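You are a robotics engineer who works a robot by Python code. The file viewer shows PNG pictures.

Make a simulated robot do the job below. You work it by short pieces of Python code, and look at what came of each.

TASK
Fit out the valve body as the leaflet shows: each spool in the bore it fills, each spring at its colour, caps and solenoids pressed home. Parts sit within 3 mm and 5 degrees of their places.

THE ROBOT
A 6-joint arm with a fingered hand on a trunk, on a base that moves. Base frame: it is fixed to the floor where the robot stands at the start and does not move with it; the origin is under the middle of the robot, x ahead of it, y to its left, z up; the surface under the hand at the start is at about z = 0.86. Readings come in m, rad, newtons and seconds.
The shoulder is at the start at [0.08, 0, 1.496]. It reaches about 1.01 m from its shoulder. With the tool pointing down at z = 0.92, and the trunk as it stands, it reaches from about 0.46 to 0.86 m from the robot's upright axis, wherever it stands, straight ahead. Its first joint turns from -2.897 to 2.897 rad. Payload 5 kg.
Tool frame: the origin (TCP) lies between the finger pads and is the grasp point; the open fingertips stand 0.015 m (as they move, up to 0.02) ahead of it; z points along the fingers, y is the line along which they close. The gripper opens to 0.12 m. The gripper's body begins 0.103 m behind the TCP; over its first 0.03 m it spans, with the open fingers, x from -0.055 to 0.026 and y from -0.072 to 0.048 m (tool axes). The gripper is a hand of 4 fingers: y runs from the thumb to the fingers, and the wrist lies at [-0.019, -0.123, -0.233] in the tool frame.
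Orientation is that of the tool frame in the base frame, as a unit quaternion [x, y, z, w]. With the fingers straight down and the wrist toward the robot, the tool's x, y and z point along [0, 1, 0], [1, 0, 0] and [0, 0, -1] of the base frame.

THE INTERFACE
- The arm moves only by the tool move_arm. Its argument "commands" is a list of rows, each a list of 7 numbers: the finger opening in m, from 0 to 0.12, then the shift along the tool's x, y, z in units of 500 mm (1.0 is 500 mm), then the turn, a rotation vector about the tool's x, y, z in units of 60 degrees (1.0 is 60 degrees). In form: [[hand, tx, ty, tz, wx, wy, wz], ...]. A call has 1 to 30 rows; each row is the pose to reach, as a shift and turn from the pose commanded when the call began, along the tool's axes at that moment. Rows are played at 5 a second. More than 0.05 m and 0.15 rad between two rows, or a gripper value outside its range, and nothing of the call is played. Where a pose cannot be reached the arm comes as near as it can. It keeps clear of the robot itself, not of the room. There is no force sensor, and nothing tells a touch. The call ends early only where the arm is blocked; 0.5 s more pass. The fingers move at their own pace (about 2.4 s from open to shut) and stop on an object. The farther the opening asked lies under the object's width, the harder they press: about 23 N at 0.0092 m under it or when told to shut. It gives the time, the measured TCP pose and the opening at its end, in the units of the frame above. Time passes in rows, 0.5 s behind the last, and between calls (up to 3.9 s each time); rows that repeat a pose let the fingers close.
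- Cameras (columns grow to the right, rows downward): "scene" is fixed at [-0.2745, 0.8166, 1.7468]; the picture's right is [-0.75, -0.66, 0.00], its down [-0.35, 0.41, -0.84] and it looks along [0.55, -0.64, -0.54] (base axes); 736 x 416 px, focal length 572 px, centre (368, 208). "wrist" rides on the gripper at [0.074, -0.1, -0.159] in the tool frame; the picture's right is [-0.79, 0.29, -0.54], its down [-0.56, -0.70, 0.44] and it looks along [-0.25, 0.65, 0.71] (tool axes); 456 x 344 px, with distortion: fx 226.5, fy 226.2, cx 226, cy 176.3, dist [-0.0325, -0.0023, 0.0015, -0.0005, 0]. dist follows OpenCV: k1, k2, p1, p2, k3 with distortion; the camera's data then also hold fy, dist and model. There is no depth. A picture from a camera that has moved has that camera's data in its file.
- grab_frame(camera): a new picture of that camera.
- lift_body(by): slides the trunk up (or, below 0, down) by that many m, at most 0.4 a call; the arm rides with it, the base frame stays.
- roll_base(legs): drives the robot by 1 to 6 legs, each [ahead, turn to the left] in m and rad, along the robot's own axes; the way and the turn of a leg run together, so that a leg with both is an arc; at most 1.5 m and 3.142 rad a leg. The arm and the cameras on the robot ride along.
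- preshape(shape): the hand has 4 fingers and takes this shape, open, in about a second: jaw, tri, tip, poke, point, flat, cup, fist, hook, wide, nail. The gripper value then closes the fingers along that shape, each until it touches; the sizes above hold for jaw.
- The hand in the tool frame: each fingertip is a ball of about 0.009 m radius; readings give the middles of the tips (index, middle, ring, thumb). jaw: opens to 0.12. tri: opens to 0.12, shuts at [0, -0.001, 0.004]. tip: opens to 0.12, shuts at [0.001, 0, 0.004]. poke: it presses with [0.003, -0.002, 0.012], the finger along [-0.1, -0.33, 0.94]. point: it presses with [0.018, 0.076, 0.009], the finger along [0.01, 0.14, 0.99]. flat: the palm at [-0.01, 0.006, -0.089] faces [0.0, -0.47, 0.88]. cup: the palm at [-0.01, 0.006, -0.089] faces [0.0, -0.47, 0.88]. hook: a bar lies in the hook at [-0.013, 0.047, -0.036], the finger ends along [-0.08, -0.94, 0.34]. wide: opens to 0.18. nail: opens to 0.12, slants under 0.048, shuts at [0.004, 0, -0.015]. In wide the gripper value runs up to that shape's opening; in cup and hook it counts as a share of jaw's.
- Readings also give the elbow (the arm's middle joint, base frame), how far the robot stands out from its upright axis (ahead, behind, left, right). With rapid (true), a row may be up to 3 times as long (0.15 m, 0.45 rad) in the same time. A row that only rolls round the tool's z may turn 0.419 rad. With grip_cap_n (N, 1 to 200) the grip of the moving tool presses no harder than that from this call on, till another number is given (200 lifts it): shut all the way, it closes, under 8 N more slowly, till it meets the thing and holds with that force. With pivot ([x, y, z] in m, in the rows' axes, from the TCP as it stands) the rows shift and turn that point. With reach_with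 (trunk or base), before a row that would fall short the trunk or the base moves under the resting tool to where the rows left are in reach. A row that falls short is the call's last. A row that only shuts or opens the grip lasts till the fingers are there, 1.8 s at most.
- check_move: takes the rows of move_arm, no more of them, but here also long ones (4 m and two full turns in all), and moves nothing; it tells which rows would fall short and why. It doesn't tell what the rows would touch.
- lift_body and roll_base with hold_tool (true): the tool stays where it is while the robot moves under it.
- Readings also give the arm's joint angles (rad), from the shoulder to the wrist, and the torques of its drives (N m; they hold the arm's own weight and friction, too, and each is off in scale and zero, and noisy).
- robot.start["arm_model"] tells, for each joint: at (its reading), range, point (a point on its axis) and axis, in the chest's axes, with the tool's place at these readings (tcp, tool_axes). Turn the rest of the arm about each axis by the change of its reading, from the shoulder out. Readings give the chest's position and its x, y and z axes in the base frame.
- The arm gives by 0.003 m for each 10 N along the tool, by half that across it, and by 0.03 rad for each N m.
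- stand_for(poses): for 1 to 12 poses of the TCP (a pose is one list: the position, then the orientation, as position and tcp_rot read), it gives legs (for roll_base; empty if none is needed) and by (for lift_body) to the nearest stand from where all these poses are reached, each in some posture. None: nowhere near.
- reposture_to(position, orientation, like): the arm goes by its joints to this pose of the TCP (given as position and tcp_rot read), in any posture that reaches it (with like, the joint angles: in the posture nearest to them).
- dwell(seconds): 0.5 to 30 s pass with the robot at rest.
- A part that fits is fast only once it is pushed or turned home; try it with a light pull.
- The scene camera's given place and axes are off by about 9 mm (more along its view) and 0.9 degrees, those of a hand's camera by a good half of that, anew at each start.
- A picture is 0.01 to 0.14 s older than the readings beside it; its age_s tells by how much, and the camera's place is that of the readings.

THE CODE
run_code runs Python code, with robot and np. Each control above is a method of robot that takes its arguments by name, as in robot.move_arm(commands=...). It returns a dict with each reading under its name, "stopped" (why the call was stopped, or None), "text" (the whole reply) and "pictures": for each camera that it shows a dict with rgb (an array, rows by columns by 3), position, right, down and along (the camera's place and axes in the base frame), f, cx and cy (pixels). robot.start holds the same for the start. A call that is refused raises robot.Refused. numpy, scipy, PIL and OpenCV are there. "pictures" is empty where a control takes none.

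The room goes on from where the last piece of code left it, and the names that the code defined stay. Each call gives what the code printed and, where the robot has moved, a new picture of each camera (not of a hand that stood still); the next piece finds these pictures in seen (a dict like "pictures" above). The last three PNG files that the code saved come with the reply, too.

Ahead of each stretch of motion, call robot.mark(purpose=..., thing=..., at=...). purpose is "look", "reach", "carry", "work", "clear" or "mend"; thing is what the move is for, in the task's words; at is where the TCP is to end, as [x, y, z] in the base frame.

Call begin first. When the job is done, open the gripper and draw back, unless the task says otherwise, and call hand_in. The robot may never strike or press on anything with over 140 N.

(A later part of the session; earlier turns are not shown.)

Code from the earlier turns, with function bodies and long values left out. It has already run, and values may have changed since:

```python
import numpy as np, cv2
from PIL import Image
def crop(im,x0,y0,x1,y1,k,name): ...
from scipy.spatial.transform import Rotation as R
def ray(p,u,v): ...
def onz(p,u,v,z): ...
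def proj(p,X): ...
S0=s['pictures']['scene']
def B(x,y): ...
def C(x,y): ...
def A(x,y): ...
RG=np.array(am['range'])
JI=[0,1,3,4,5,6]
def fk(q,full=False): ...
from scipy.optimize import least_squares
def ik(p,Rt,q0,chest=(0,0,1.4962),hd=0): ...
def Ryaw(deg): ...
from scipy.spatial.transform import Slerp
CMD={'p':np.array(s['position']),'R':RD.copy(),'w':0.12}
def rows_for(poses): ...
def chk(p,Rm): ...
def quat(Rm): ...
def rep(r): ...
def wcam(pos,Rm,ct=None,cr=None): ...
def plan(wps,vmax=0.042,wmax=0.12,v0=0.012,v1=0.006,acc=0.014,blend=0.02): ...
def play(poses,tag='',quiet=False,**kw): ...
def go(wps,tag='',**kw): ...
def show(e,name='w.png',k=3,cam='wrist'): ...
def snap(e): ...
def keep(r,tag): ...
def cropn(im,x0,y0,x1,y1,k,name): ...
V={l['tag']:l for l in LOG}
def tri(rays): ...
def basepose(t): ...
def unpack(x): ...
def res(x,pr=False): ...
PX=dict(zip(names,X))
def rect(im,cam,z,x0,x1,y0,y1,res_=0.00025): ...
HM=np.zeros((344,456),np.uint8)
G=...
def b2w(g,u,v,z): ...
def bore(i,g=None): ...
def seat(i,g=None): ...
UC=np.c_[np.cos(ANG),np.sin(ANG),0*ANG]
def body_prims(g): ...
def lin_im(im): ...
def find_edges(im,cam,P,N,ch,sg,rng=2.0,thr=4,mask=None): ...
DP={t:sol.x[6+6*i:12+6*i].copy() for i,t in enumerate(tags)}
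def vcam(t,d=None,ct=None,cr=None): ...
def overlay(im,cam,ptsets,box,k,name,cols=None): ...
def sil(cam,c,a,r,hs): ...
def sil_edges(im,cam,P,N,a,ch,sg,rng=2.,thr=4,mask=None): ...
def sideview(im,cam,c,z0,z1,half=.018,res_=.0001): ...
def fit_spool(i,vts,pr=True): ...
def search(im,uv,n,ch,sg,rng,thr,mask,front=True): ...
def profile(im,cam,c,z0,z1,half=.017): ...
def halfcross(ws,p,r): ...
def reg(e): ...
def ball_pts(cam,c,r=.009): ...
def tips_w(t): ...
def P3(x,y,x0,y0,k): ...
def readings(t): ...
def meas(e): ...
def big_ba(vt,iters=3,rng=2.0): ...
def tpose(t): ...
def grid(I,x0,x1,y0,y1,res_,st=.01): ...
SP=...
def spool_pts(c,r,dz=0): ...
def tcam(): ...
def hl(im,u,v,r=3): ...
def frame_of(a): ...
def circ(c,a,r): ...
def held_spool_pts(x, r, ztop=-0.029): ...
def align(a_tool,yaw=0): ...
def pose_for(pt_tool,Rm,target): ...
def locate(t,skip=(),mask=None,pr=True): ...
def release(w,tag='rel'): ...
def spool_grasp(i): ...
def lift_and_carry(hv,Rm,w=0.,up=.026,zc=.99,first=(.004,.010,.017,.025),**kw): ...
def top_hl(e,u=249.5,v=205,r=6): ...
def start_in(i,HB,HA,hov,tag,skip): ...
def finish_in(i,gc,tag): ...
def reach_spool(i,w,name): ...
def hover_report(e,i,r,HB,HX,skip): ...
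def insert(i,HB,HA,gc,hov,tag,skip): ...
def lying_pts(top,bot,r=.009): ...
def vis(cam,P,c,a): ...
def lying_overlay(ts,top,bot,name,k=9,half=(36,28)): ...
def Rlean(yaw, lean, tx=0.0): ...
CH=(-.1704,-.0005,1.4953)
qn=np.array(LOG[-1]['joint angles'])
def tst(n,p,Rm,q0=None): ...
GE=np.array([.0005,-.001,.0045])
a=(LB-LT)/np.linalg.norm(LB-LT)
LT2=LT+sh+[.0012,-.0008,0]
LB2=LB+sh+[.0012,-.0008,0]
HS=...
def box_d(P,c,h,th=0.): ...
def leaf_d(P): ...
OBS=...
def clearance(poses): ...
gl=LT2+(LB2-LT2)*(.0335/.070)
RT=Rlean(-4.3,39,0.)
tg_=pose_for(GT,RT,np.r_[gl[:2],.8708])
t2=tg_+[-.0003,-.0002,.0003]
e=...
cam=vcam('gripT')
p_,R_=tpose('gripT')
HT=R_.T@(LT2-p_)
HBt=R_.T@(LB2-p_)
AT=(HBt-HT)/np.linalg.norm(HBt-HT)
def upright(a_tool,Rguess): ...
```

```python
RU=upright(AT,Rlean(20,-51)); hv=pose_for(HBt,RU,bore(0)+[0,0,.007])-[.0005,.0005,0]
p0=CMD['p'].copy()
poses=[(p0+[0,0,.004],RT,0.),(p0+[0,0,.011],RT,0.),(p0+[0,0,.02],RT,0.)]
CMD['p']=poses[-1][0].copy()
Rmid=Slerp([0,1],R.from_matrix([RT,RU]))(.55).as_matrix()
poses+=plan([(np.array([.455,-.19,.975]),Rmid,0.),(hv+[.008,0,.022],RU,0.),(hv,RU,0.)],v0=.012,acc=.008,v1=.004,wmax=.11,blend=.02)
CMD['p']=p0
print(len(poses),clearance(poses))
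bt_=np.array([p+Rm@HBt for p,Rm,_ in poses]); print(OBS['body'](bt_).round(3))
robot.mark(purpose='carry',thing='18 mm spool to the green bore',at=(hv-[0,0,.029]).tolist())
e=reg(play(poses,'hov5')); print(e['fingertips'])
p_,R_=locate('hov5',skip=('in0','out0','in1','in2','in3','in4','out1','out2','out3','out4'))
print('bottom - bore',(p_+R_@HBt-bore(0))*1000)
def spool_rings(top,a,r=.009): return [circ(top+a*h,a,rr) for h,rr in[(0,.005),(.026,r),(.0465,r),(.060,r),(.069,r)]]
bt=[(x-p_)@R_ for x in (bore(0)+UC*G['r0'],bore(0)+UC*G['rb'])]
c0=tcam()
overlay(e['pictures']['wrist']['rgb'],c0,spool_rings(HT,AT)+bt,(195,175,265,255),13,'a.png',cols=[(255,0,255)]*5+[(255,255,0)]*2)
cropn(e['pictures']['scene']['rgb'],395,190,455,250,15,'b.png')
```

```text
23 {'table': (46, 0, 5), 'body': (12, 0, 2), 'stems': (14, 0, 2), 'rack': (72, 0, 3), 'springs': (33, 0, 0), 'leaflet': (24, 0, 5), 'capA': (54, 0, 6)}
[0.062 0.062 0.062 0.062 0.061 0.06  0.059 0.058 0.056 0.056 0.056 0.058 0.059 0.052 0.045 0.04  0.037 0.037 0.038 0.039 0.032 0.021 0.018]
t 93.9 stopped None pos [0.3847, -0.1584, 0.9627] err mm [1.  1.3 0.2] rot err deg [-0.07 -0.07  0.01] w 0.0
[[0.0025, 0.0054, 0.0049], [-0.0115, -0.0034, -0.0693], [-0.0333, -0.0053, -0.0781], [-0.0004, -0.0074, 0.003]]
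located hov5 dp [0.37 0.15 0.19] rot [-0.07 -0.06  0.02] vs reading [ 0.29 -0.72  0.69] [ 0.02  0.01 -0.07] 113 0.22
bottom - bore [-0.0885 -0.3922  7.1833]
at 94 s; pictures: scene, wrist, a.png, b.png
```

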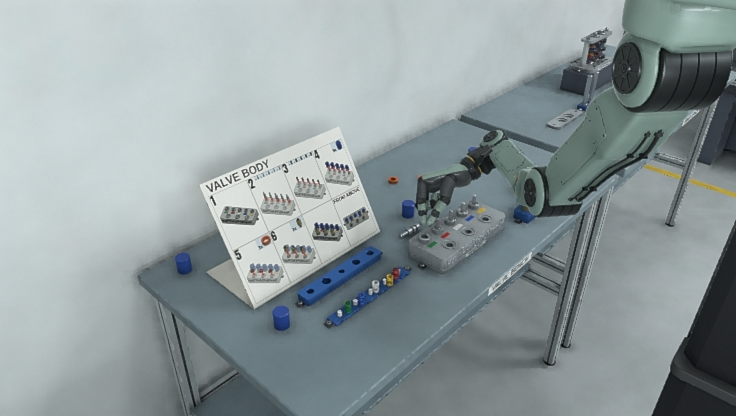

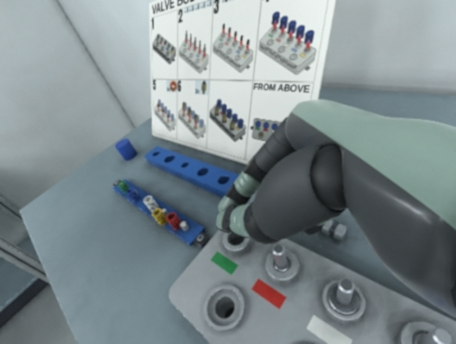

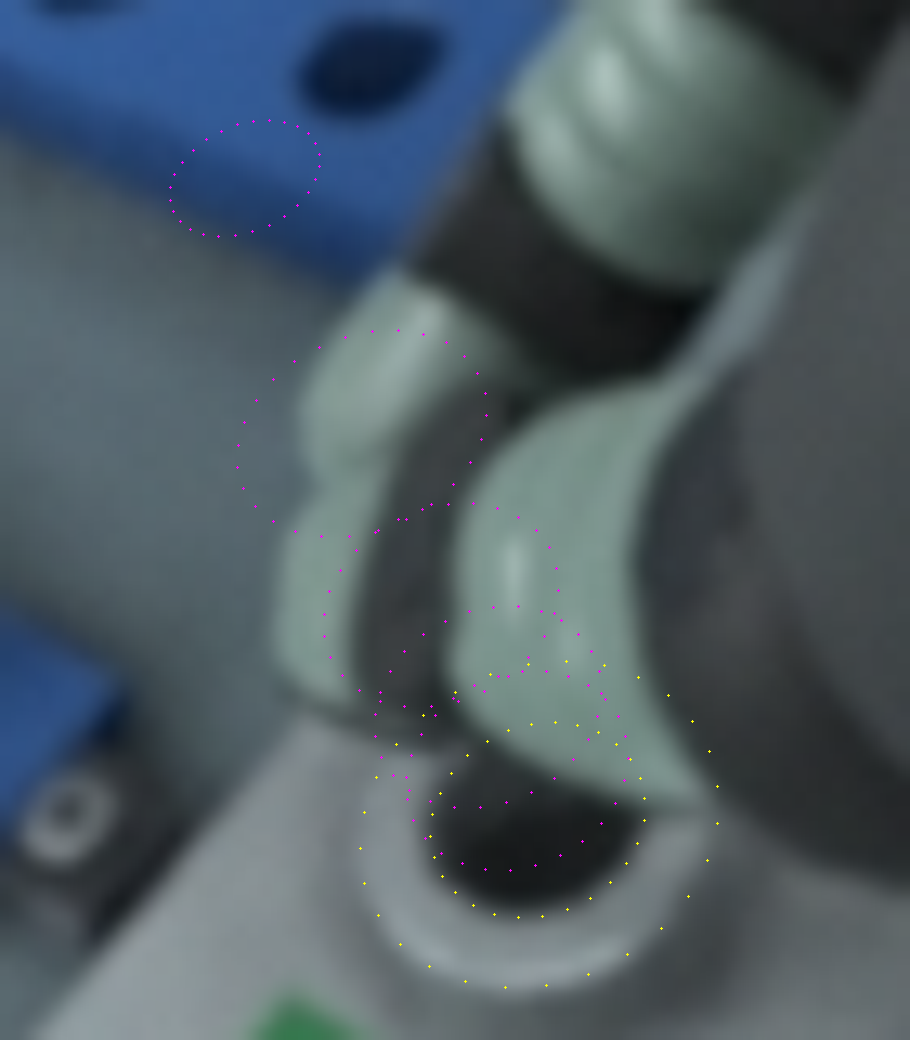

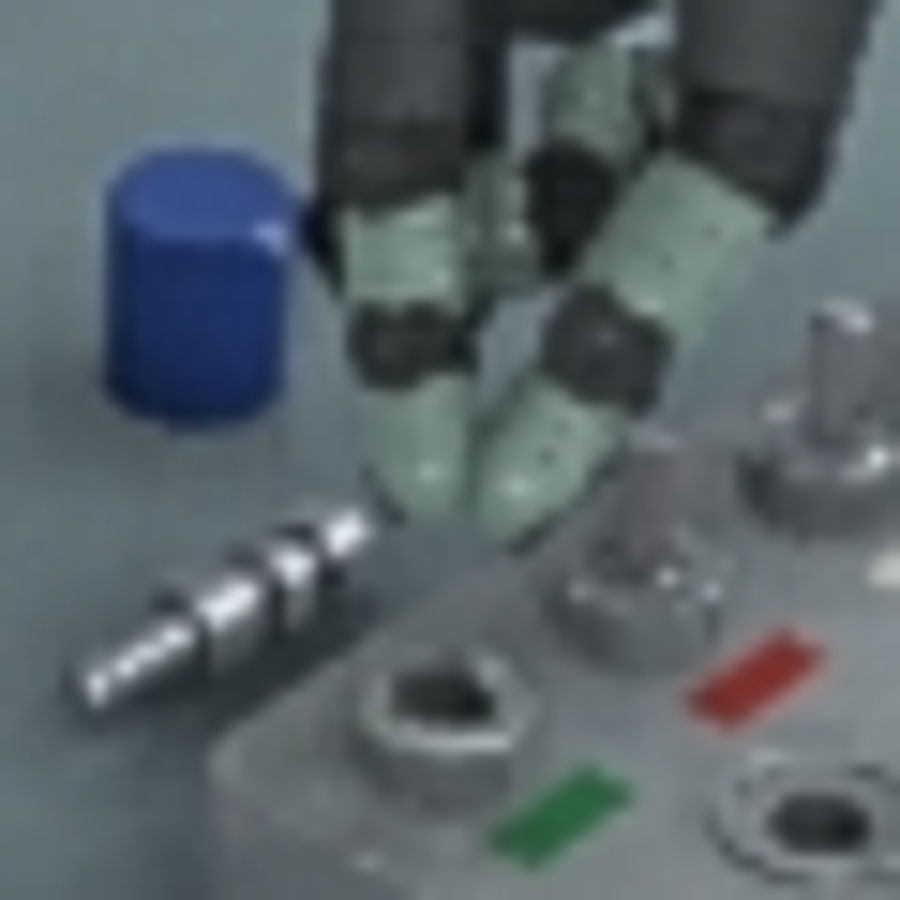

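```python
# calibrate the scene camera on known points of the start picture
def Bp(x,y): return (380+x/7,140+y/7)
def Cp(x,y): return (260+x/8,230+y/8)
sp_=[(bore(0),Bp(313,677)),(bore(1),Bp(403,613)),(bore(2),Bp(490,555)),(bore(3),Bp(576,498)),(bore(4),Bp(655,445)),
 (seat(0),Bp(487,735)),(seat(1),Bp(618,641)),(seat(2),Bp(739,553)),
 (np.r_[SP[1],.933],Cp(399,350)),(np.r_[SP[2],.933],Cp(527,270)),(np.r_[SP[3],.933],Cp(650,188)),(np.r_[SP[4],.933],Cp(770,115)),(np.r_[SP[5],.933],Cp(880,45)),
 (PX['capA'],Bp(199,443)),(PX['ltr'],A(897,42)),(PX['lbr'],A(1146,667)),(PX['x34'],A(853,480)),(PX['x23'],A(672,574)),(PX['sr'],Cp(1088,315)),(PX['sy'],Cp(1041,372)),(PX['sw'],Cp(925,420)),(PX['peg5'],Cp(1112,322)),(PX['ring1'],Bp(92,275)),(PX['ring3'],Bp(502,258))]
M0=np.stack([S0['right'],S0['down'],S0['along']],1)
def scam(x):
    M=R.from_rotvec(x[3:]).as_matrix()@M0
    return {'position':S0['position']+x[:3],'right':M[:,0],'down':M[:,1],'along':M[:,2],'f':571.5,'cx':368.,'cy':208.}
Pw=np.array([a_ for a_,_ in sp_]); UV=np.array([b_ for _,b_ in sp_])
so=least_squares(lambda x:np.r_[(proj(scam(x),Pw)-UV).ravel()/.4,x[:3]/.012,x[3:]/.016],np.zeros(6),loss='soft_l1')
SC=scam(so.x); print(so.x,(proj(SC,Pw)-UV).round(1).tolist())
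a=(LB2-LT2)/np.linalg.norm(LB2-LT2)
I1=overlay(V['hov5']['pictures']['scene']['rgb'],SC,[vis(SC,P,LT2,a) for P in lying_pts(LT2,LB2)],(392,215,432,250),20,None)
cam=vcam('hov5'); I2=overlay(V['hov5']['pictures']['wrist']['rgb'],cam,[vis(cam,P,LT2,a) for P in lying_pts(LT2,LB2)],(305,205,355,255),14,None)
Image.fromarray(np.hstack([I1,I2])).save('a.png')
for t in['preT','gripT']: print(t,V[t]['joint torques'],V[t]['joint angles'])
```

```text
[ 0.0019  0.0046  0.0052  0.0013  0.0056 -0.0013] [[-0.1, -0.2], [0.2, 0.1], [0.2, -0.1], [-0.1, -0.1], [0.1, -0.3], [-0.0, -0.3], [-0.2, -0.3], [-0.2, -0.2], [-0.2, -0.2], [0.1, -0.3], [0.1, 0.3], [-0.1, 0.2], [0.4, 0.2], [-0.0, 0.7], [0.0, -0.3], [-0.5, 0.3], [-0.2, 0.1], [1.1, -0.6], [-0.2, 0.5], [-0.1, 0.0], [0.2, 0.3], [-0.2, 0.1], [0.5, 0.1], [-0.1, 0.1]]
preT [-1.32, 17.23, -0.13, 10.65, -0.42, 1.19, -0.26] [0.138, 0.182, 0.0, 1.459, -0.609, -0.939, -0.117]
gripT [-2.05, 15.95, -0.02, 10.28, -0.18, 0.83, -0.23] [0.14, 0.183, 0.0, 1.401, -0.634, -0.892, -0.075]
at 94 s; pictures: a.png
```

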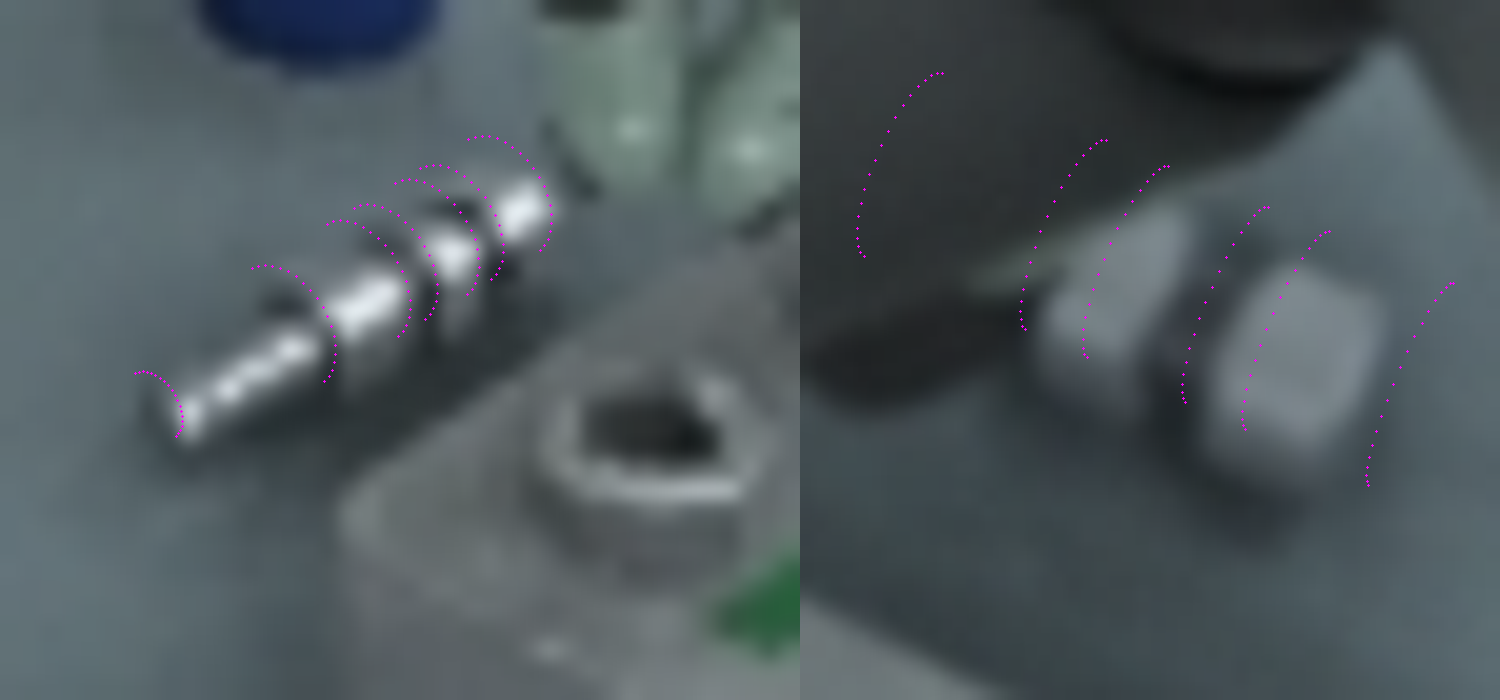

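```python
LT3=LT2+[-.003,.0015,0]; LB3=LB2+[-.0035,.0015,0]; a=(LB3-LT3)/np.linalg.norm(LB3-LT3)
yw=np.degrees(np.arctan2(-a[1],-a[0]))-90
RT=R.from_rotvec(a*0.075).as_matrix()@Rlean(yw,33,0.)
tipsL=np.array([[0.0022,0.0140,0.0056],[0.0,-0.0183,0.0034]]); tipsO=np.array([[0.001,0.0235,0.0053],[0.0003,-0.025,0.0040]])
print(yw,(tipsL@RT.T)*1000,(tipsO@RT.T)*1000)
GT=tipsL.mean(0); gl=LT3+a*.0335
tg_=pose_for(GT,RT,np.r_[gl[:2],.8688])
p0=CMD['p'].copy(); Rmid=Slerp([0,1],R.from_matrix([RU,RT]))(.5).as_matrix()
ps_=plan([(np.array([.44,-.185,.97]),Rmid,.026),(tg_+[0,.004,.05],RT,.03),(tg_+[0,0,.02],RT,.03)],blend=.02)
c1,c2=clearance(ps_),clearance([(tg_,RT,0)]); print(len(ps_),c1,c2)
RU2=upright(RT.T@a,Rlean(20,-57))
for dz in(.025,-.022):
    pp=pose_for(RT.T@(LB3-tg_),RU2,bore(0)+[0,0,dz]); q,er=ik(pp,RU2,qn,CH); print(clearance([(pp,RU2,0)]),q,chk(pp,RU2)[:60])
```

```text
-4.695310441651614 [[ 14.2554  -2.3798  -4.8292]
 [-18.126   -0.3693  -4.2147]] [[ 23.5603  -3.9899  -3.2147]
 [-24.7411   0.0986  -5.3814]]
17 {'table': (67, 16, 7), 'body': (23, 16, 2), 'stems': (18, 16, 2), 'rack': (92, 16, 3), 'springs': (55, 16, 0), 'leaflet': (41, 16, 5), 'capA': (63, 16, 6)} {'table': (47, 0, 7), 'body': (4, 0, 2), 'stems': (6, 0, 2), 'rack': (76, 0, 3), 'springs': (35, 0, 0), 'leaflet': (31, 0, 5), 'capA': (50, 0, 6)}
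{'table': (103, 0, 6), 'body': (61, 0, 6), 'stems': (37, 0, 8), 'rack': (143, 0, 6), 'springs': (141, 0, 6), 'leaflet': (131, 0, 6), 'capA': (111, 0, 6)} [ 0.7395  0.5593  0.      0.889   1.0624 -1.8327 -0.6457] every row is in reach
fingertips at the last pose, as now be
{'table': (56, 0, 6), 'body': (21, 0, 6), 'stems': (8, 0, 8), 'rack': (119, 0, 7), 'springs': (116, 0, 7), 'leaflet': (109, 0, 6), 'capA': (83, 0, 4)} [ 0.7395  0.6336  0.      0.6087  1.0244 -1.7287 -0.8277] every row is in reach
fingertips at the last pose, as now be
at 94 s; pictures: scene, wrist
```

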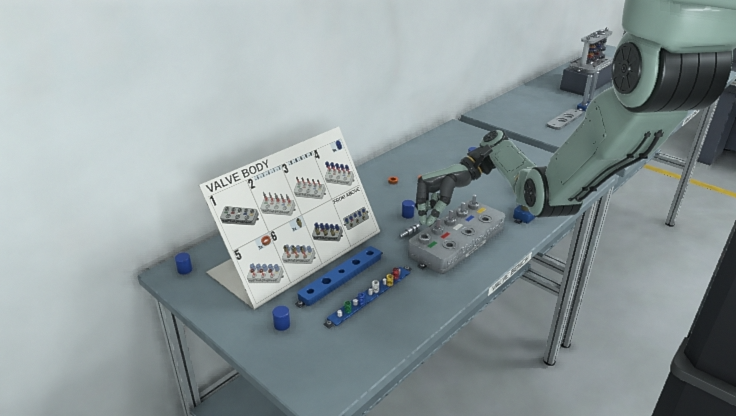

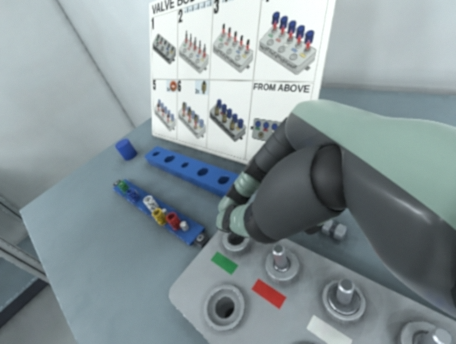

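```python
def hs_overlay(t,box,k):
    p_,R_=tpose(t); ps=[ball_pts(SC,p_+R_@np.array(c),r) for c,r in HS]+[ball_pts(SC,c) for c in tips_w(t)[[0,3]]]
    return overlay(V[t]['pictures']['scene']['rgb'],SC,ps,box,k,None)
Image.fromarray(np.hstack([hs_overlay('hov2',(425,150,490,225),11),hs_overlay('gripT',(370,180,435,255),11)])).save('a.png')
Image.fromarray(np.hstack([hs_overlay('hov5',(405,160,470,235),11),hs_overlay('setE',(385,175,450,250),11)])).save('b.png')
```

```text
at 94 s; pictures: a.png, b.png
```

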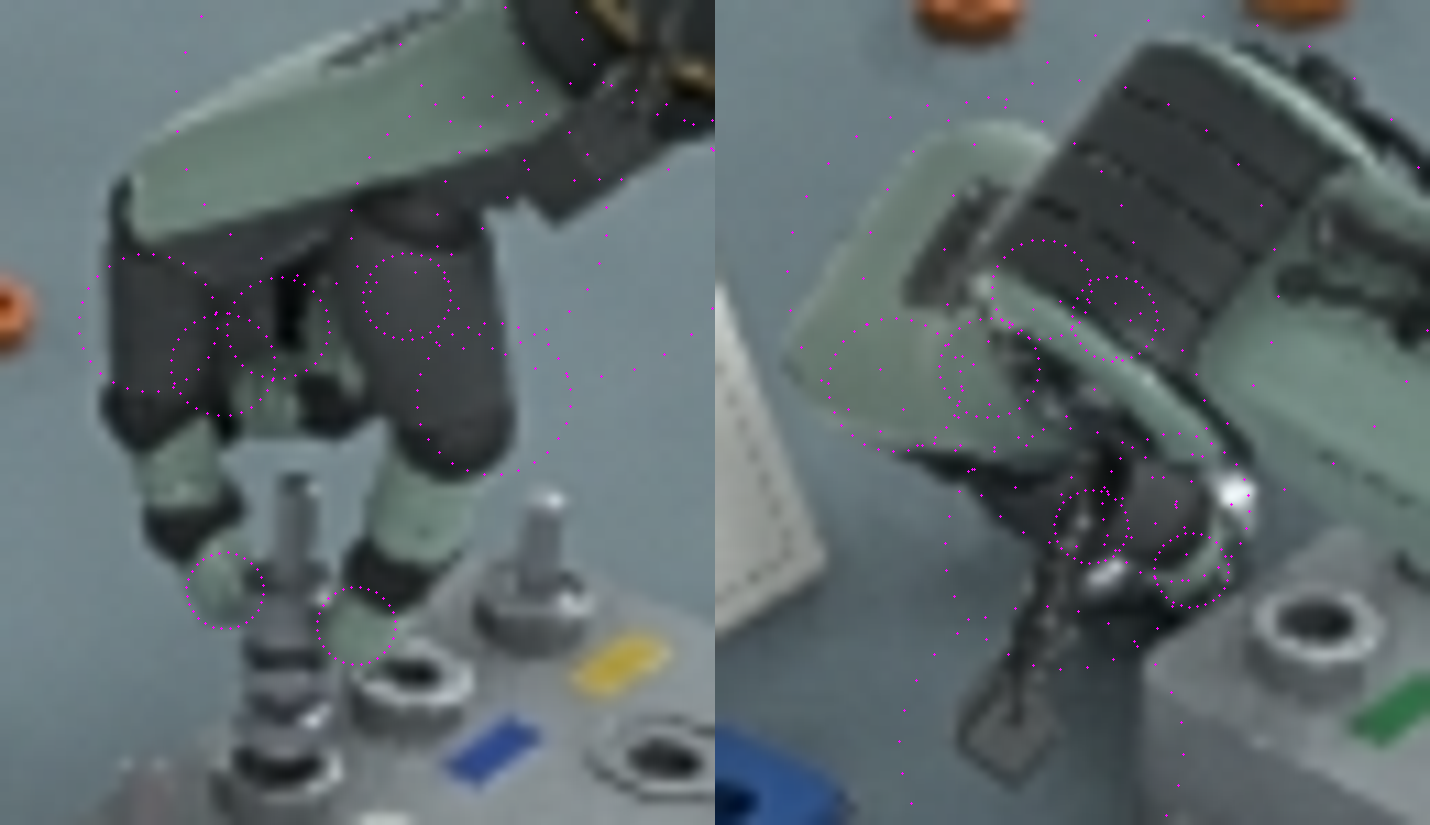

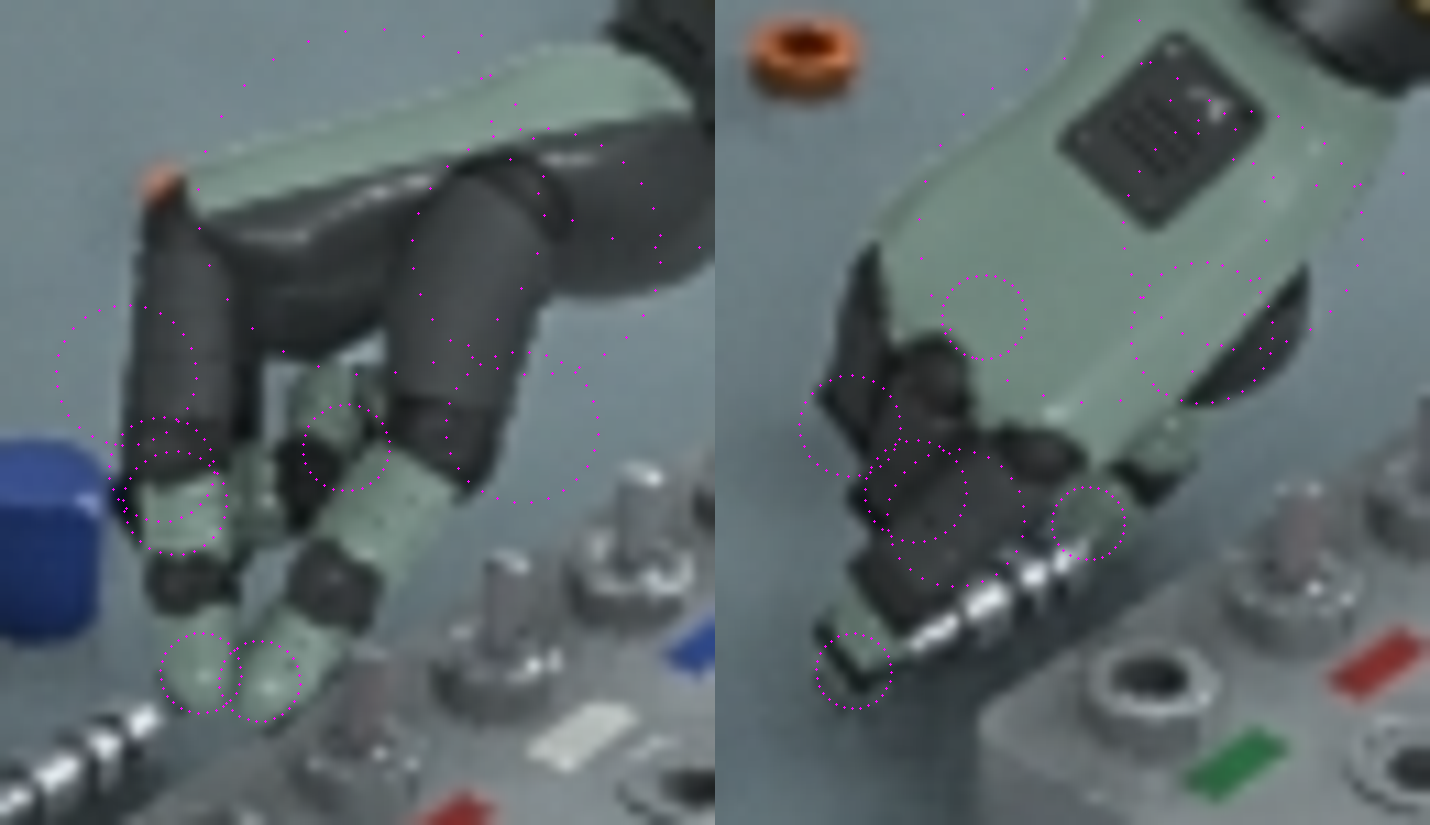

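```python
HS[2]=((0,-.040,-.06),.015); HS[3]=((0,-.04,-.105),.024); HS[5]=((.003,.03,-.055),.014); HS.append(((-.012,.005,-.042),.01)); HS.append(((-.033,.008,-.048),.01))
RT=R.from_rotvec(a*0.085).as_matrix()@Rlean(yw,41,0.)
print((tipsL@RT.T)*1000,(tipsO@RT.T)*1000)
tg_=pose_for(GT,RT,np.r_[gl[:2],.8690])
Rmid=Slerp([0,1],R.from_matrix([RU,RT]))(.5).as_matrix()
ps_=plan([(np.array([.44,-.185,.97]),Rmid,.026),(tg_+[0,.004,.05],RT,.03),(tg_+[0,0,.016],RT,.03)],blend=.02)
c1,c2=clearance(ps_),clearance([(tg_,RT,0)]); print(len(ps_),c1,c2)
if min(v[0] for v in list(c1.values())+list(c2.values()))>4:
    robot.mark(purpose='mend',thing='fallen 18 mm spool',at=tg_.tolist())
    e=reg(play(ps_,'preT2'))
    DP['preT2']=meas(e)[0]; cam=vcam('preT2'); print(e['fingertips'],DP['preT2'],e['joint torques'])
    overlay(e['pictures']['wrist']['rgb'],cam,[vis(cam,P,LT3,a) for P in lying_pts(LT3,LB3)]+[ball_pts(cam,c) for c in tips_w('preT2')[[0,3]]],(175,170,265,260),12,'a.png')
```

```text
[[ 14.2175  -3.1881  -4.4607]
 [-18.1382  -0.7484  -4.1104]] [[ 23.5077  -4.6623  -2.6441]
 [-24.7503  -0.3731  -5.3265]]
18 {'table': (56, 17, 2), 'body': (16, 17, 2), 'stems': (19, 17, 2), 'rack': (76, 17, 3), 'springs': (28, 17, 0), 'leaflet': (44, 17, 5), 'capA': (67, 17, 6)} {'table': (40, 0, 2), 'body': (6, 0, 2), 'stems': (17, 0, 2), 'rack': (63, 0, 3), 'springs': (12, 0, 0), 'leaflet': (37, 0, 5), 'capA': (57, 0, 6)}
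t 97.9 stopped None pos [0.4692, -0.2006, 0.8892] err mm [ 1.2  0.4 -0.1] rot err deg [0.17 0.13 0.15] w 0.0297
[[0.0014, 0.0243, 0.005], [-0.0123, -0.0042, -0.0544], [-0.033, -0.0079, -0.0658], [0.0, -0.0245, 0.0028]] [0.0004 0.0005 0.0001 0.0028 0.0021 0.0019] [-1.29, 15.97, -0.14, 11.29, -0.44, 1.03, -0.36]
at 98 s; pictures: scene, wrist, a.png
```

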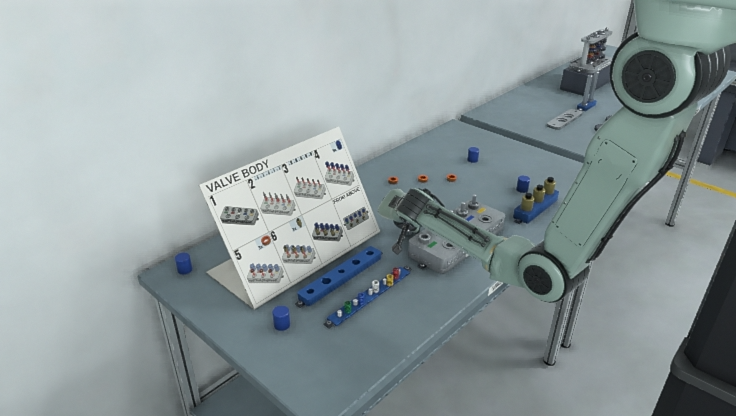

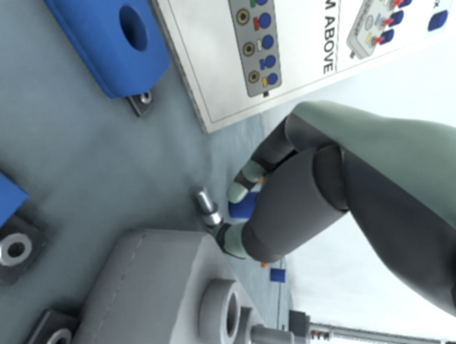

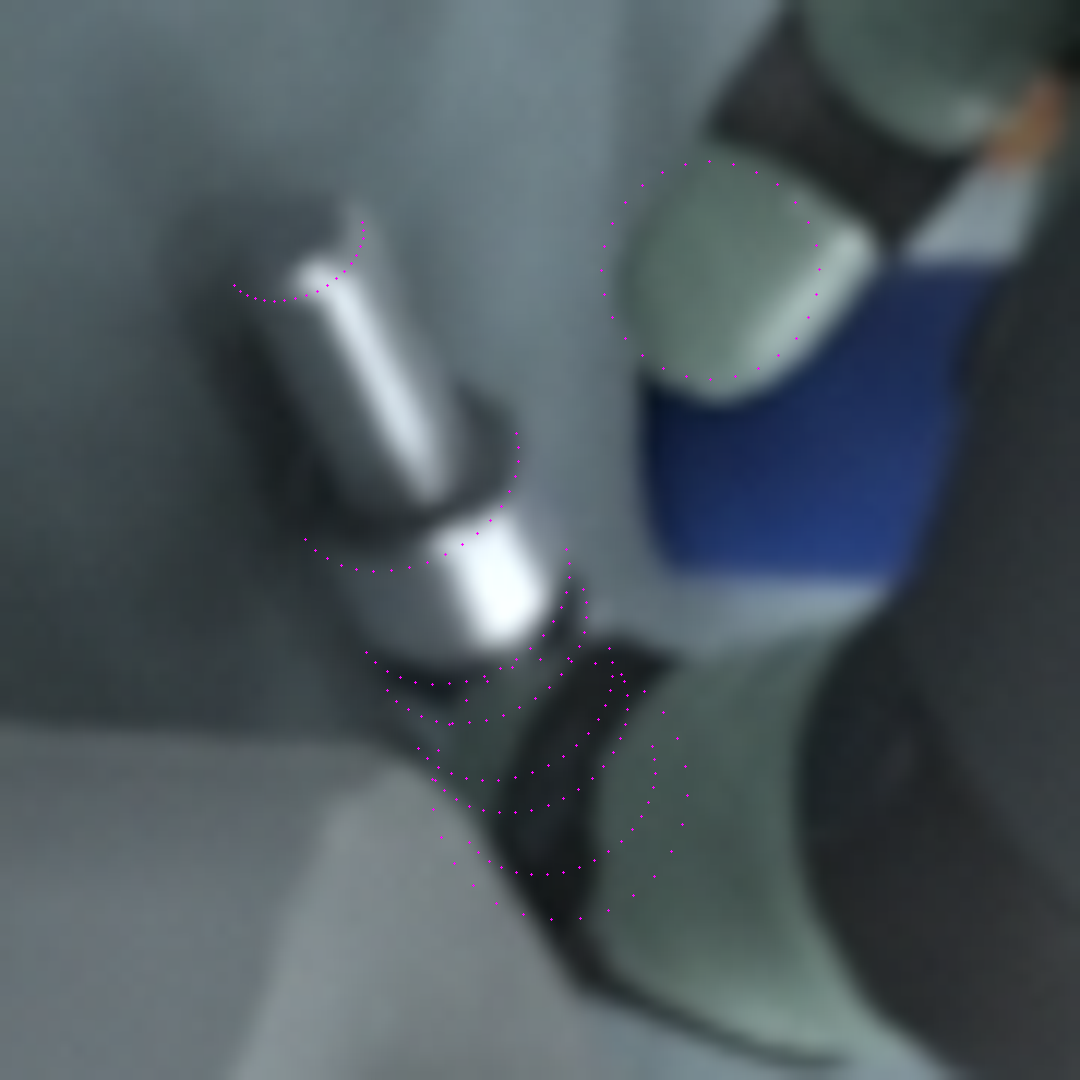

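```python
t2=tg_+[0,.0015,0]
e=reg(play([(t2+[0,0,.010],RT,.029),(t2+[0,0,.004],RT,.027),(t2+[0,0,.0005],RT,.025),(t2,RT,.023),(t2,RT,0.)],'gripT2',grip_cap_n=8))
DP['gripT2']=meas(e)[0]; print(e['fingertips'],DP['gripT2'],tips_w('gripT2')[[0,3]],gl,e['joint torques'])
cam=vcam('gripT2')
I1=overlay(e['pictures']['wrist']['rgb'],cam,[vis(cam,P,LT3,a) for P in lying_pts(LT3,LB3)]+[ball_pts(cam,c) for c in tips_w('gripT2')[[0,3]]],(195,175,260,250),11,None)
e=reg(play([(t2+[0,0,dz],RT,0.) for dz in(.001,.0025,.004,.006,.008)],'liftT2'))
DP['liftT2']=meas(e)[0]; print(e['fingertips'],DP['liftT2'],tips_w('liftT2')[[0,3]],e['joint torques'])
cam=vcam('liftT2'); up=np.array([0,0,.007])
I2=overlay(e['pictures']['wrist']['rgb'],cam,[vis(cam,P,LT3+up,a) for P in lying_pts(LT3+up,LB3+up)]+[ball_pts(cam,c) for c in tips_w('liftT2')[[0,3]]],(195,175,260,250),11,None)
Image.fromarray(np.hstack([I1,I2])).save('a.png')
```

```text
t 99.7 stopped None pos [0.4697, -0.1977, 0.8745] err mm [1.7 1.8 1.2] rot err deg [0.24 0.05 0.18] w 0.0207
[[0.002, 0.0154, 0.0038], [-0.0115, -0.0036, -0.0679], [-0.0327, -0.0071, -0.076], [-0.001, -0.0175, 0.0017]] [0.0008 0.0016 0.0013 0.0029 0.0017 0.0026] [[ 0.4844 -0.2002  0.8717]
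 [ 0.4514 -0.1984  0.8725]] [ 0.4661 -0.203   0.8693] [-1.33, 14.83, -0.2, 9.31, -0.06, 0.74, -0.22]
t 101.0 stopped None pos [0.4698, -0.1986, 0.881] err mm [ 1.8  0.9 -0.3] rot err deg [0.22 0.02 0.1 ] w 0.0149
[[0.002, 0.0139, 0.0038], [-0.0114, -0.0042, -0.0649], [-0.0331, -0.0067, -0.0744], [-0.0003, -0.016, 0.0028]] [ 0.0016  0.0012  0.0003  0.0045 -0.0002  0.0022] [[ 0.4837 -0.2005  0.8786]
 [ 0.4537 -0.1991  0.8783]] [-1.47, 16.94, -0.03, 11.0, -0.42, 0.9, -0.36]
at 101 s; pictures: scene, wrist, a.png
```

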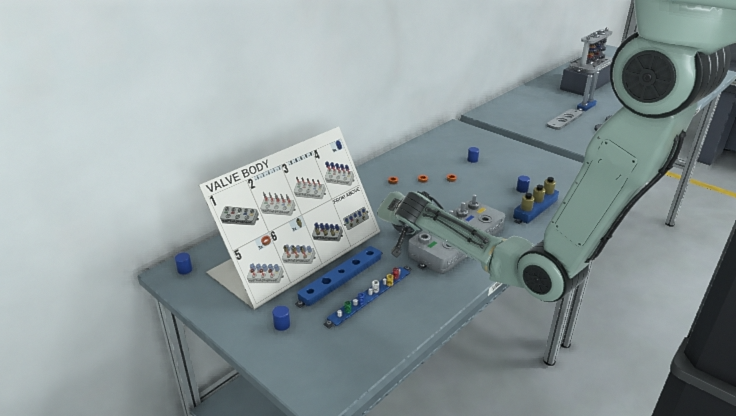

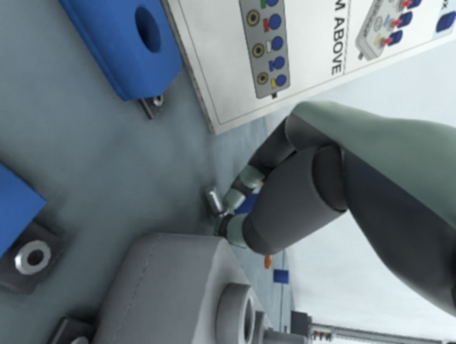

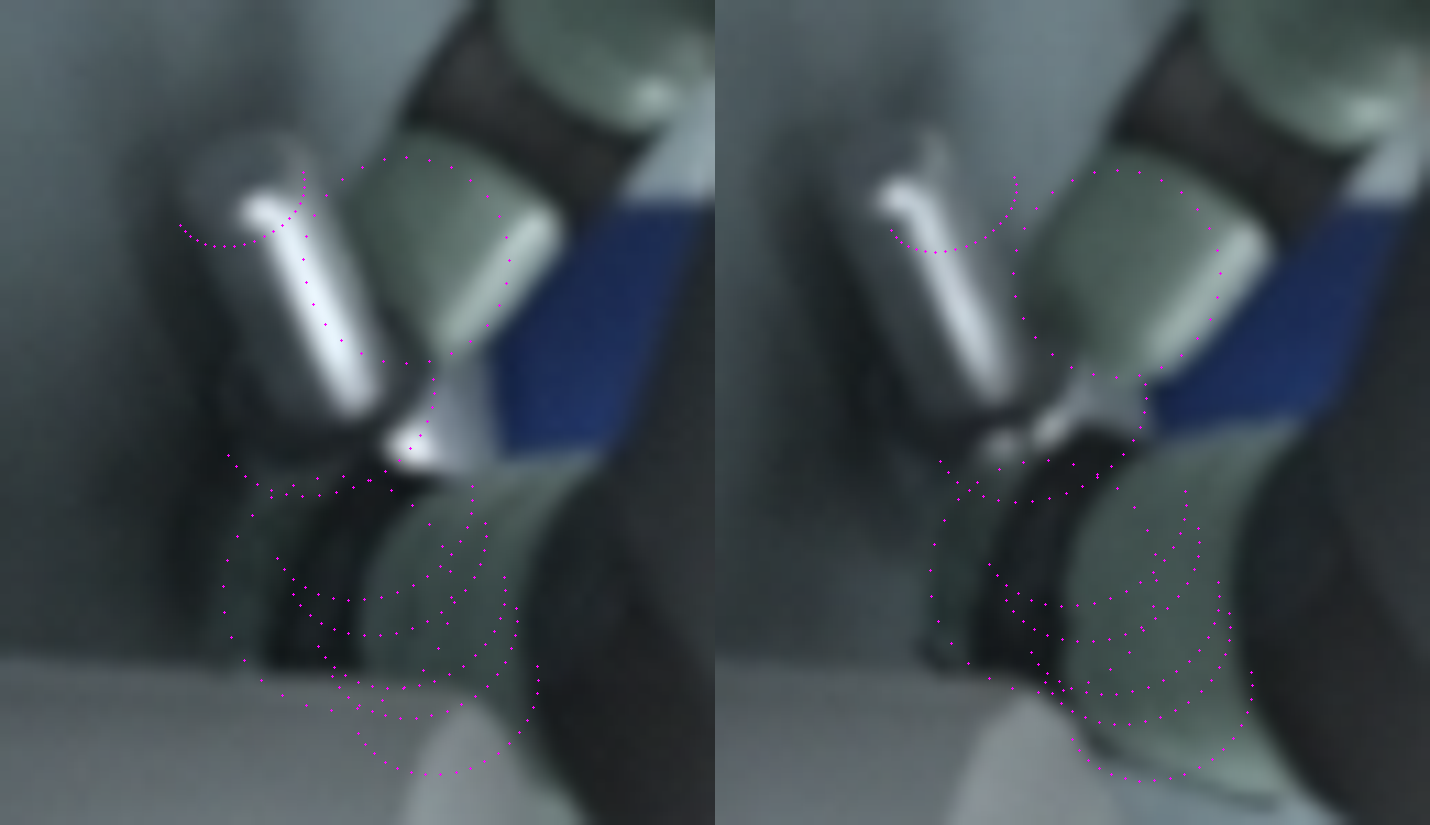

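```python
for t in['preE','gripE','pre1','pre2','lift4','preT','preT2']:
    if t not in DP: DP[t]=meas(V[t])[0]
PR={1:.0085,2:.0115,3:.0075,4:.0105,5:.0095}
use={'lift4':[4],'hov3':[3,4,5],'ins3b':[3,4,5],'hov2':[4,5],'ins2b':[4,5],'preE':[3,4,5],'gripE':[4,5],'pre1':[3,4,5],'hov5':[4,5],'preT2':[5]}
x=np.array([.4711,-.0501,.038,.882,0.])
def pk(x,i): return np.array([x[0]+x[2]*.05*(5-i),x[1]+.05*(5-i),x[3]])+UC*(PR[i]+x[4])
for it in range(3):
    obs=[]
    for t,ii in use.items():
        for i in ii:
            e_,n_,ok,b=find_edges(V[t]['pictures']['wrist']['rgb'],vcam(t),pk(x,i),UC,np.array([0,0,1.]),+1,2.5,5,HM)
            if ok.sum()>8: obs.append((vcam(t),i,ok,e_[ok],n_[ok]))
    so=least_squares(lambda x:np.concatenate([np.sum((proj(c_,pk(x,i)[ok])-e_)*n_,1) for c_,i,ok,e_,n_ in obs]),x,loss='soft_l1',f_scale=.5,x_scale=1e-3); x=so.x
print(x,so.fun.std(),len(obs)); RK=x.copy()
ims=[grid(rect(V[t]['pictures']['wrist']['rgb'],vcam(t),x[3],.44,.50,-.085,.02,.00015),.44,.50,-.085,.02,.00015) for t in['lift5','preE','hov3','pre1']]
Image.fromarray(np.vstack([np.hstack(ims[:2]),np.hstack(ims[2:])])).save('a.png')
p=robot.grab_frame(camera='wrist')['pictures']['wrist']; cropn(p['rgb'],195,175,260,250,10,'b.png')
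```

```text
[ 0.4724 -0.0502  0.0356  0.8797 -0.0003] 0.5086467351029662 21
at 101 s; pictures: a.png, b.png
```

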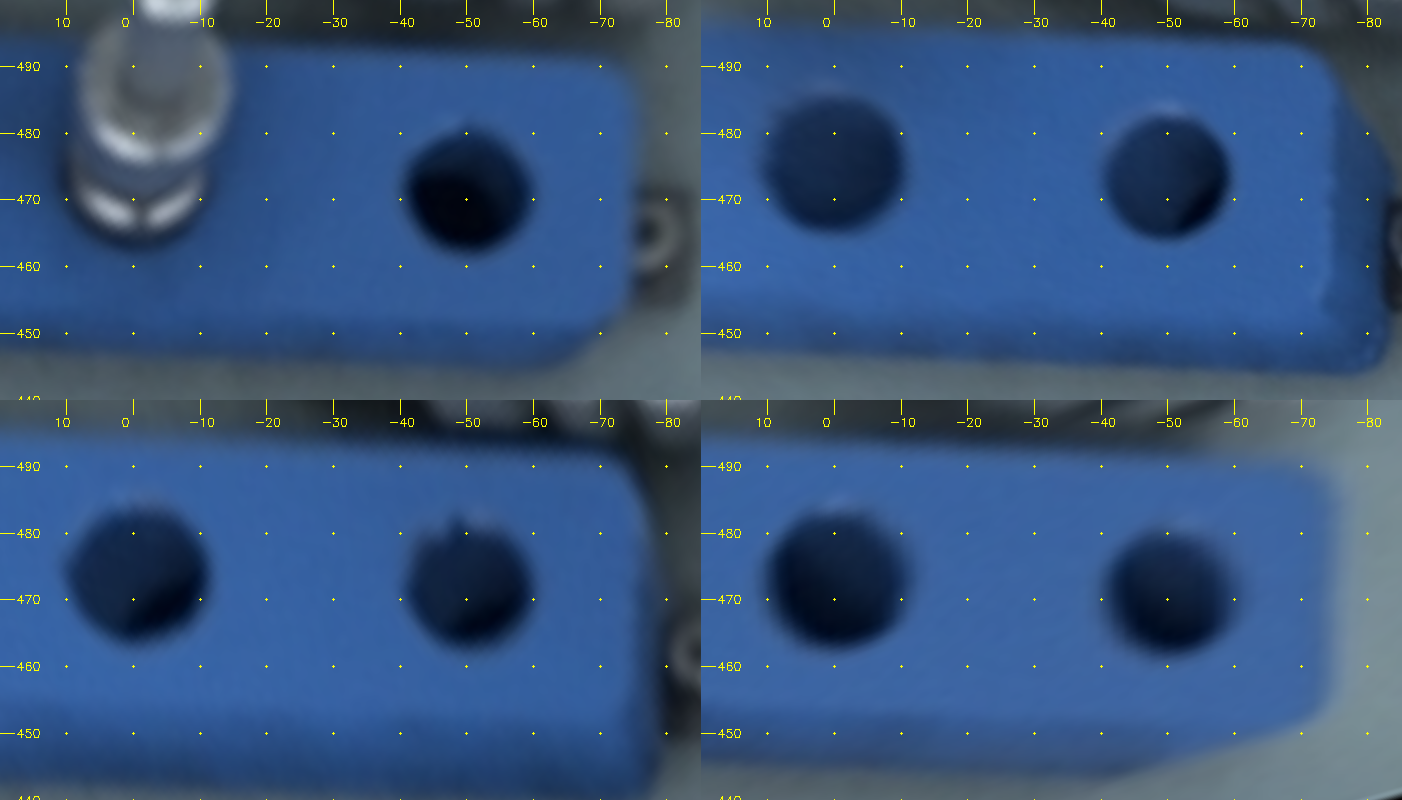

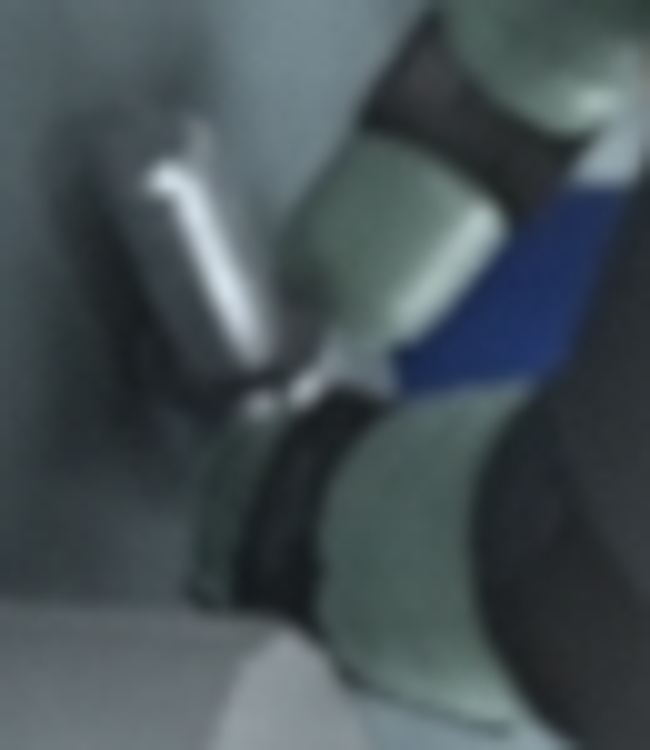

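```python
LT4=LT3+[.0005,.0018,0]; LB4=LB3+[.0005,.0018,0]; LC4=(LT4+LB4)/2
RE=Rlean(85.3,20,0.)
te=pose_for(GE,RE,np.r_[LC4[:2],.8718])
p0=CMD['p'].copy()
ps_=[(p0+[0,0,.003],RT,.03)]
CMD['p']=ps_[0][0].copy(); w0=CMD['w']; CMD['w']=.03
ps_+=plan([(p0+[0,.003,.05],Slerp([0,1],R.from_matrix([RT,RE]))(.08).as_matrix(),.045),(te+[-.003,0,.06],RE,.086),(te+[-.002,0,.016],RE,.086)],blend=.02)
CMD['p']=p0; CMD['w']=w0
c1=clearance(ps_); print(len(ps_),c1,clearance([(te,RE,0)]))
if min(v[0] for v in c1.values())>4:
    robot.mark(purpose='mend',thing='fallen 18 mm spool',at=te.tolist())
    e=reg(play(ps_,'preE2'))
    DP['preE2']=meas(e)[0]; cam=vcam('preE2'); print(e['fingertips'],DP['preE2'])
    overlay(e['pictures']['wrist']['rgb'],cam,[vis(cam,P,LT4,a) for P in lying_pts(LT4,LB4)]+[ball_pts(cam,c) for c in tips_w('preE2')[[0,3]]],(165,155,275,290),8,'a.png')
    overlay(e['pictures']['scene']['rgb'],SC,[vis(SC,P,LT4,a) for P in lying_pts(LT4,LB4)],(385,205,435,250),16,'b.png')
```

```text
19 {'table': (51, 0, 2), 'body': (12, 0, 2), 'stems': (17, 0, 2), 'rack': (71, 0, 3), 'springs': (23, 0, 0), 'leaflet': (42, 0, 5), 'capA': (65, 0, 6)} {'table': (49, 0, 11), 'body': (29, 0, 5), 'stems': (27, 0, 3), 'rack': (89, 0, 5), 'springs': (98, 0, 5), 'leaflet': (58, 0, 6), 'capA': (61, 0, 2)}
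t 105.2 stopped None pos [0.464, -0.1996, 0.8938] err mm [0.5 1.8 1.6] rot err deg [-0.03  0.06  0.27] w 0.0835
[[0.0, 0.0511, 0.0052], [-0.0116, -0.0041, -0.0565], [-0.0328, -0.0078, -0.0654], [0.0002, -0.0528, 0.0045]] [-0.0001  0.0019  0.0012 -0.0014  0.0015  0.0051]
at 105 s; pictures: scene, wrist, a.png, b.png
```

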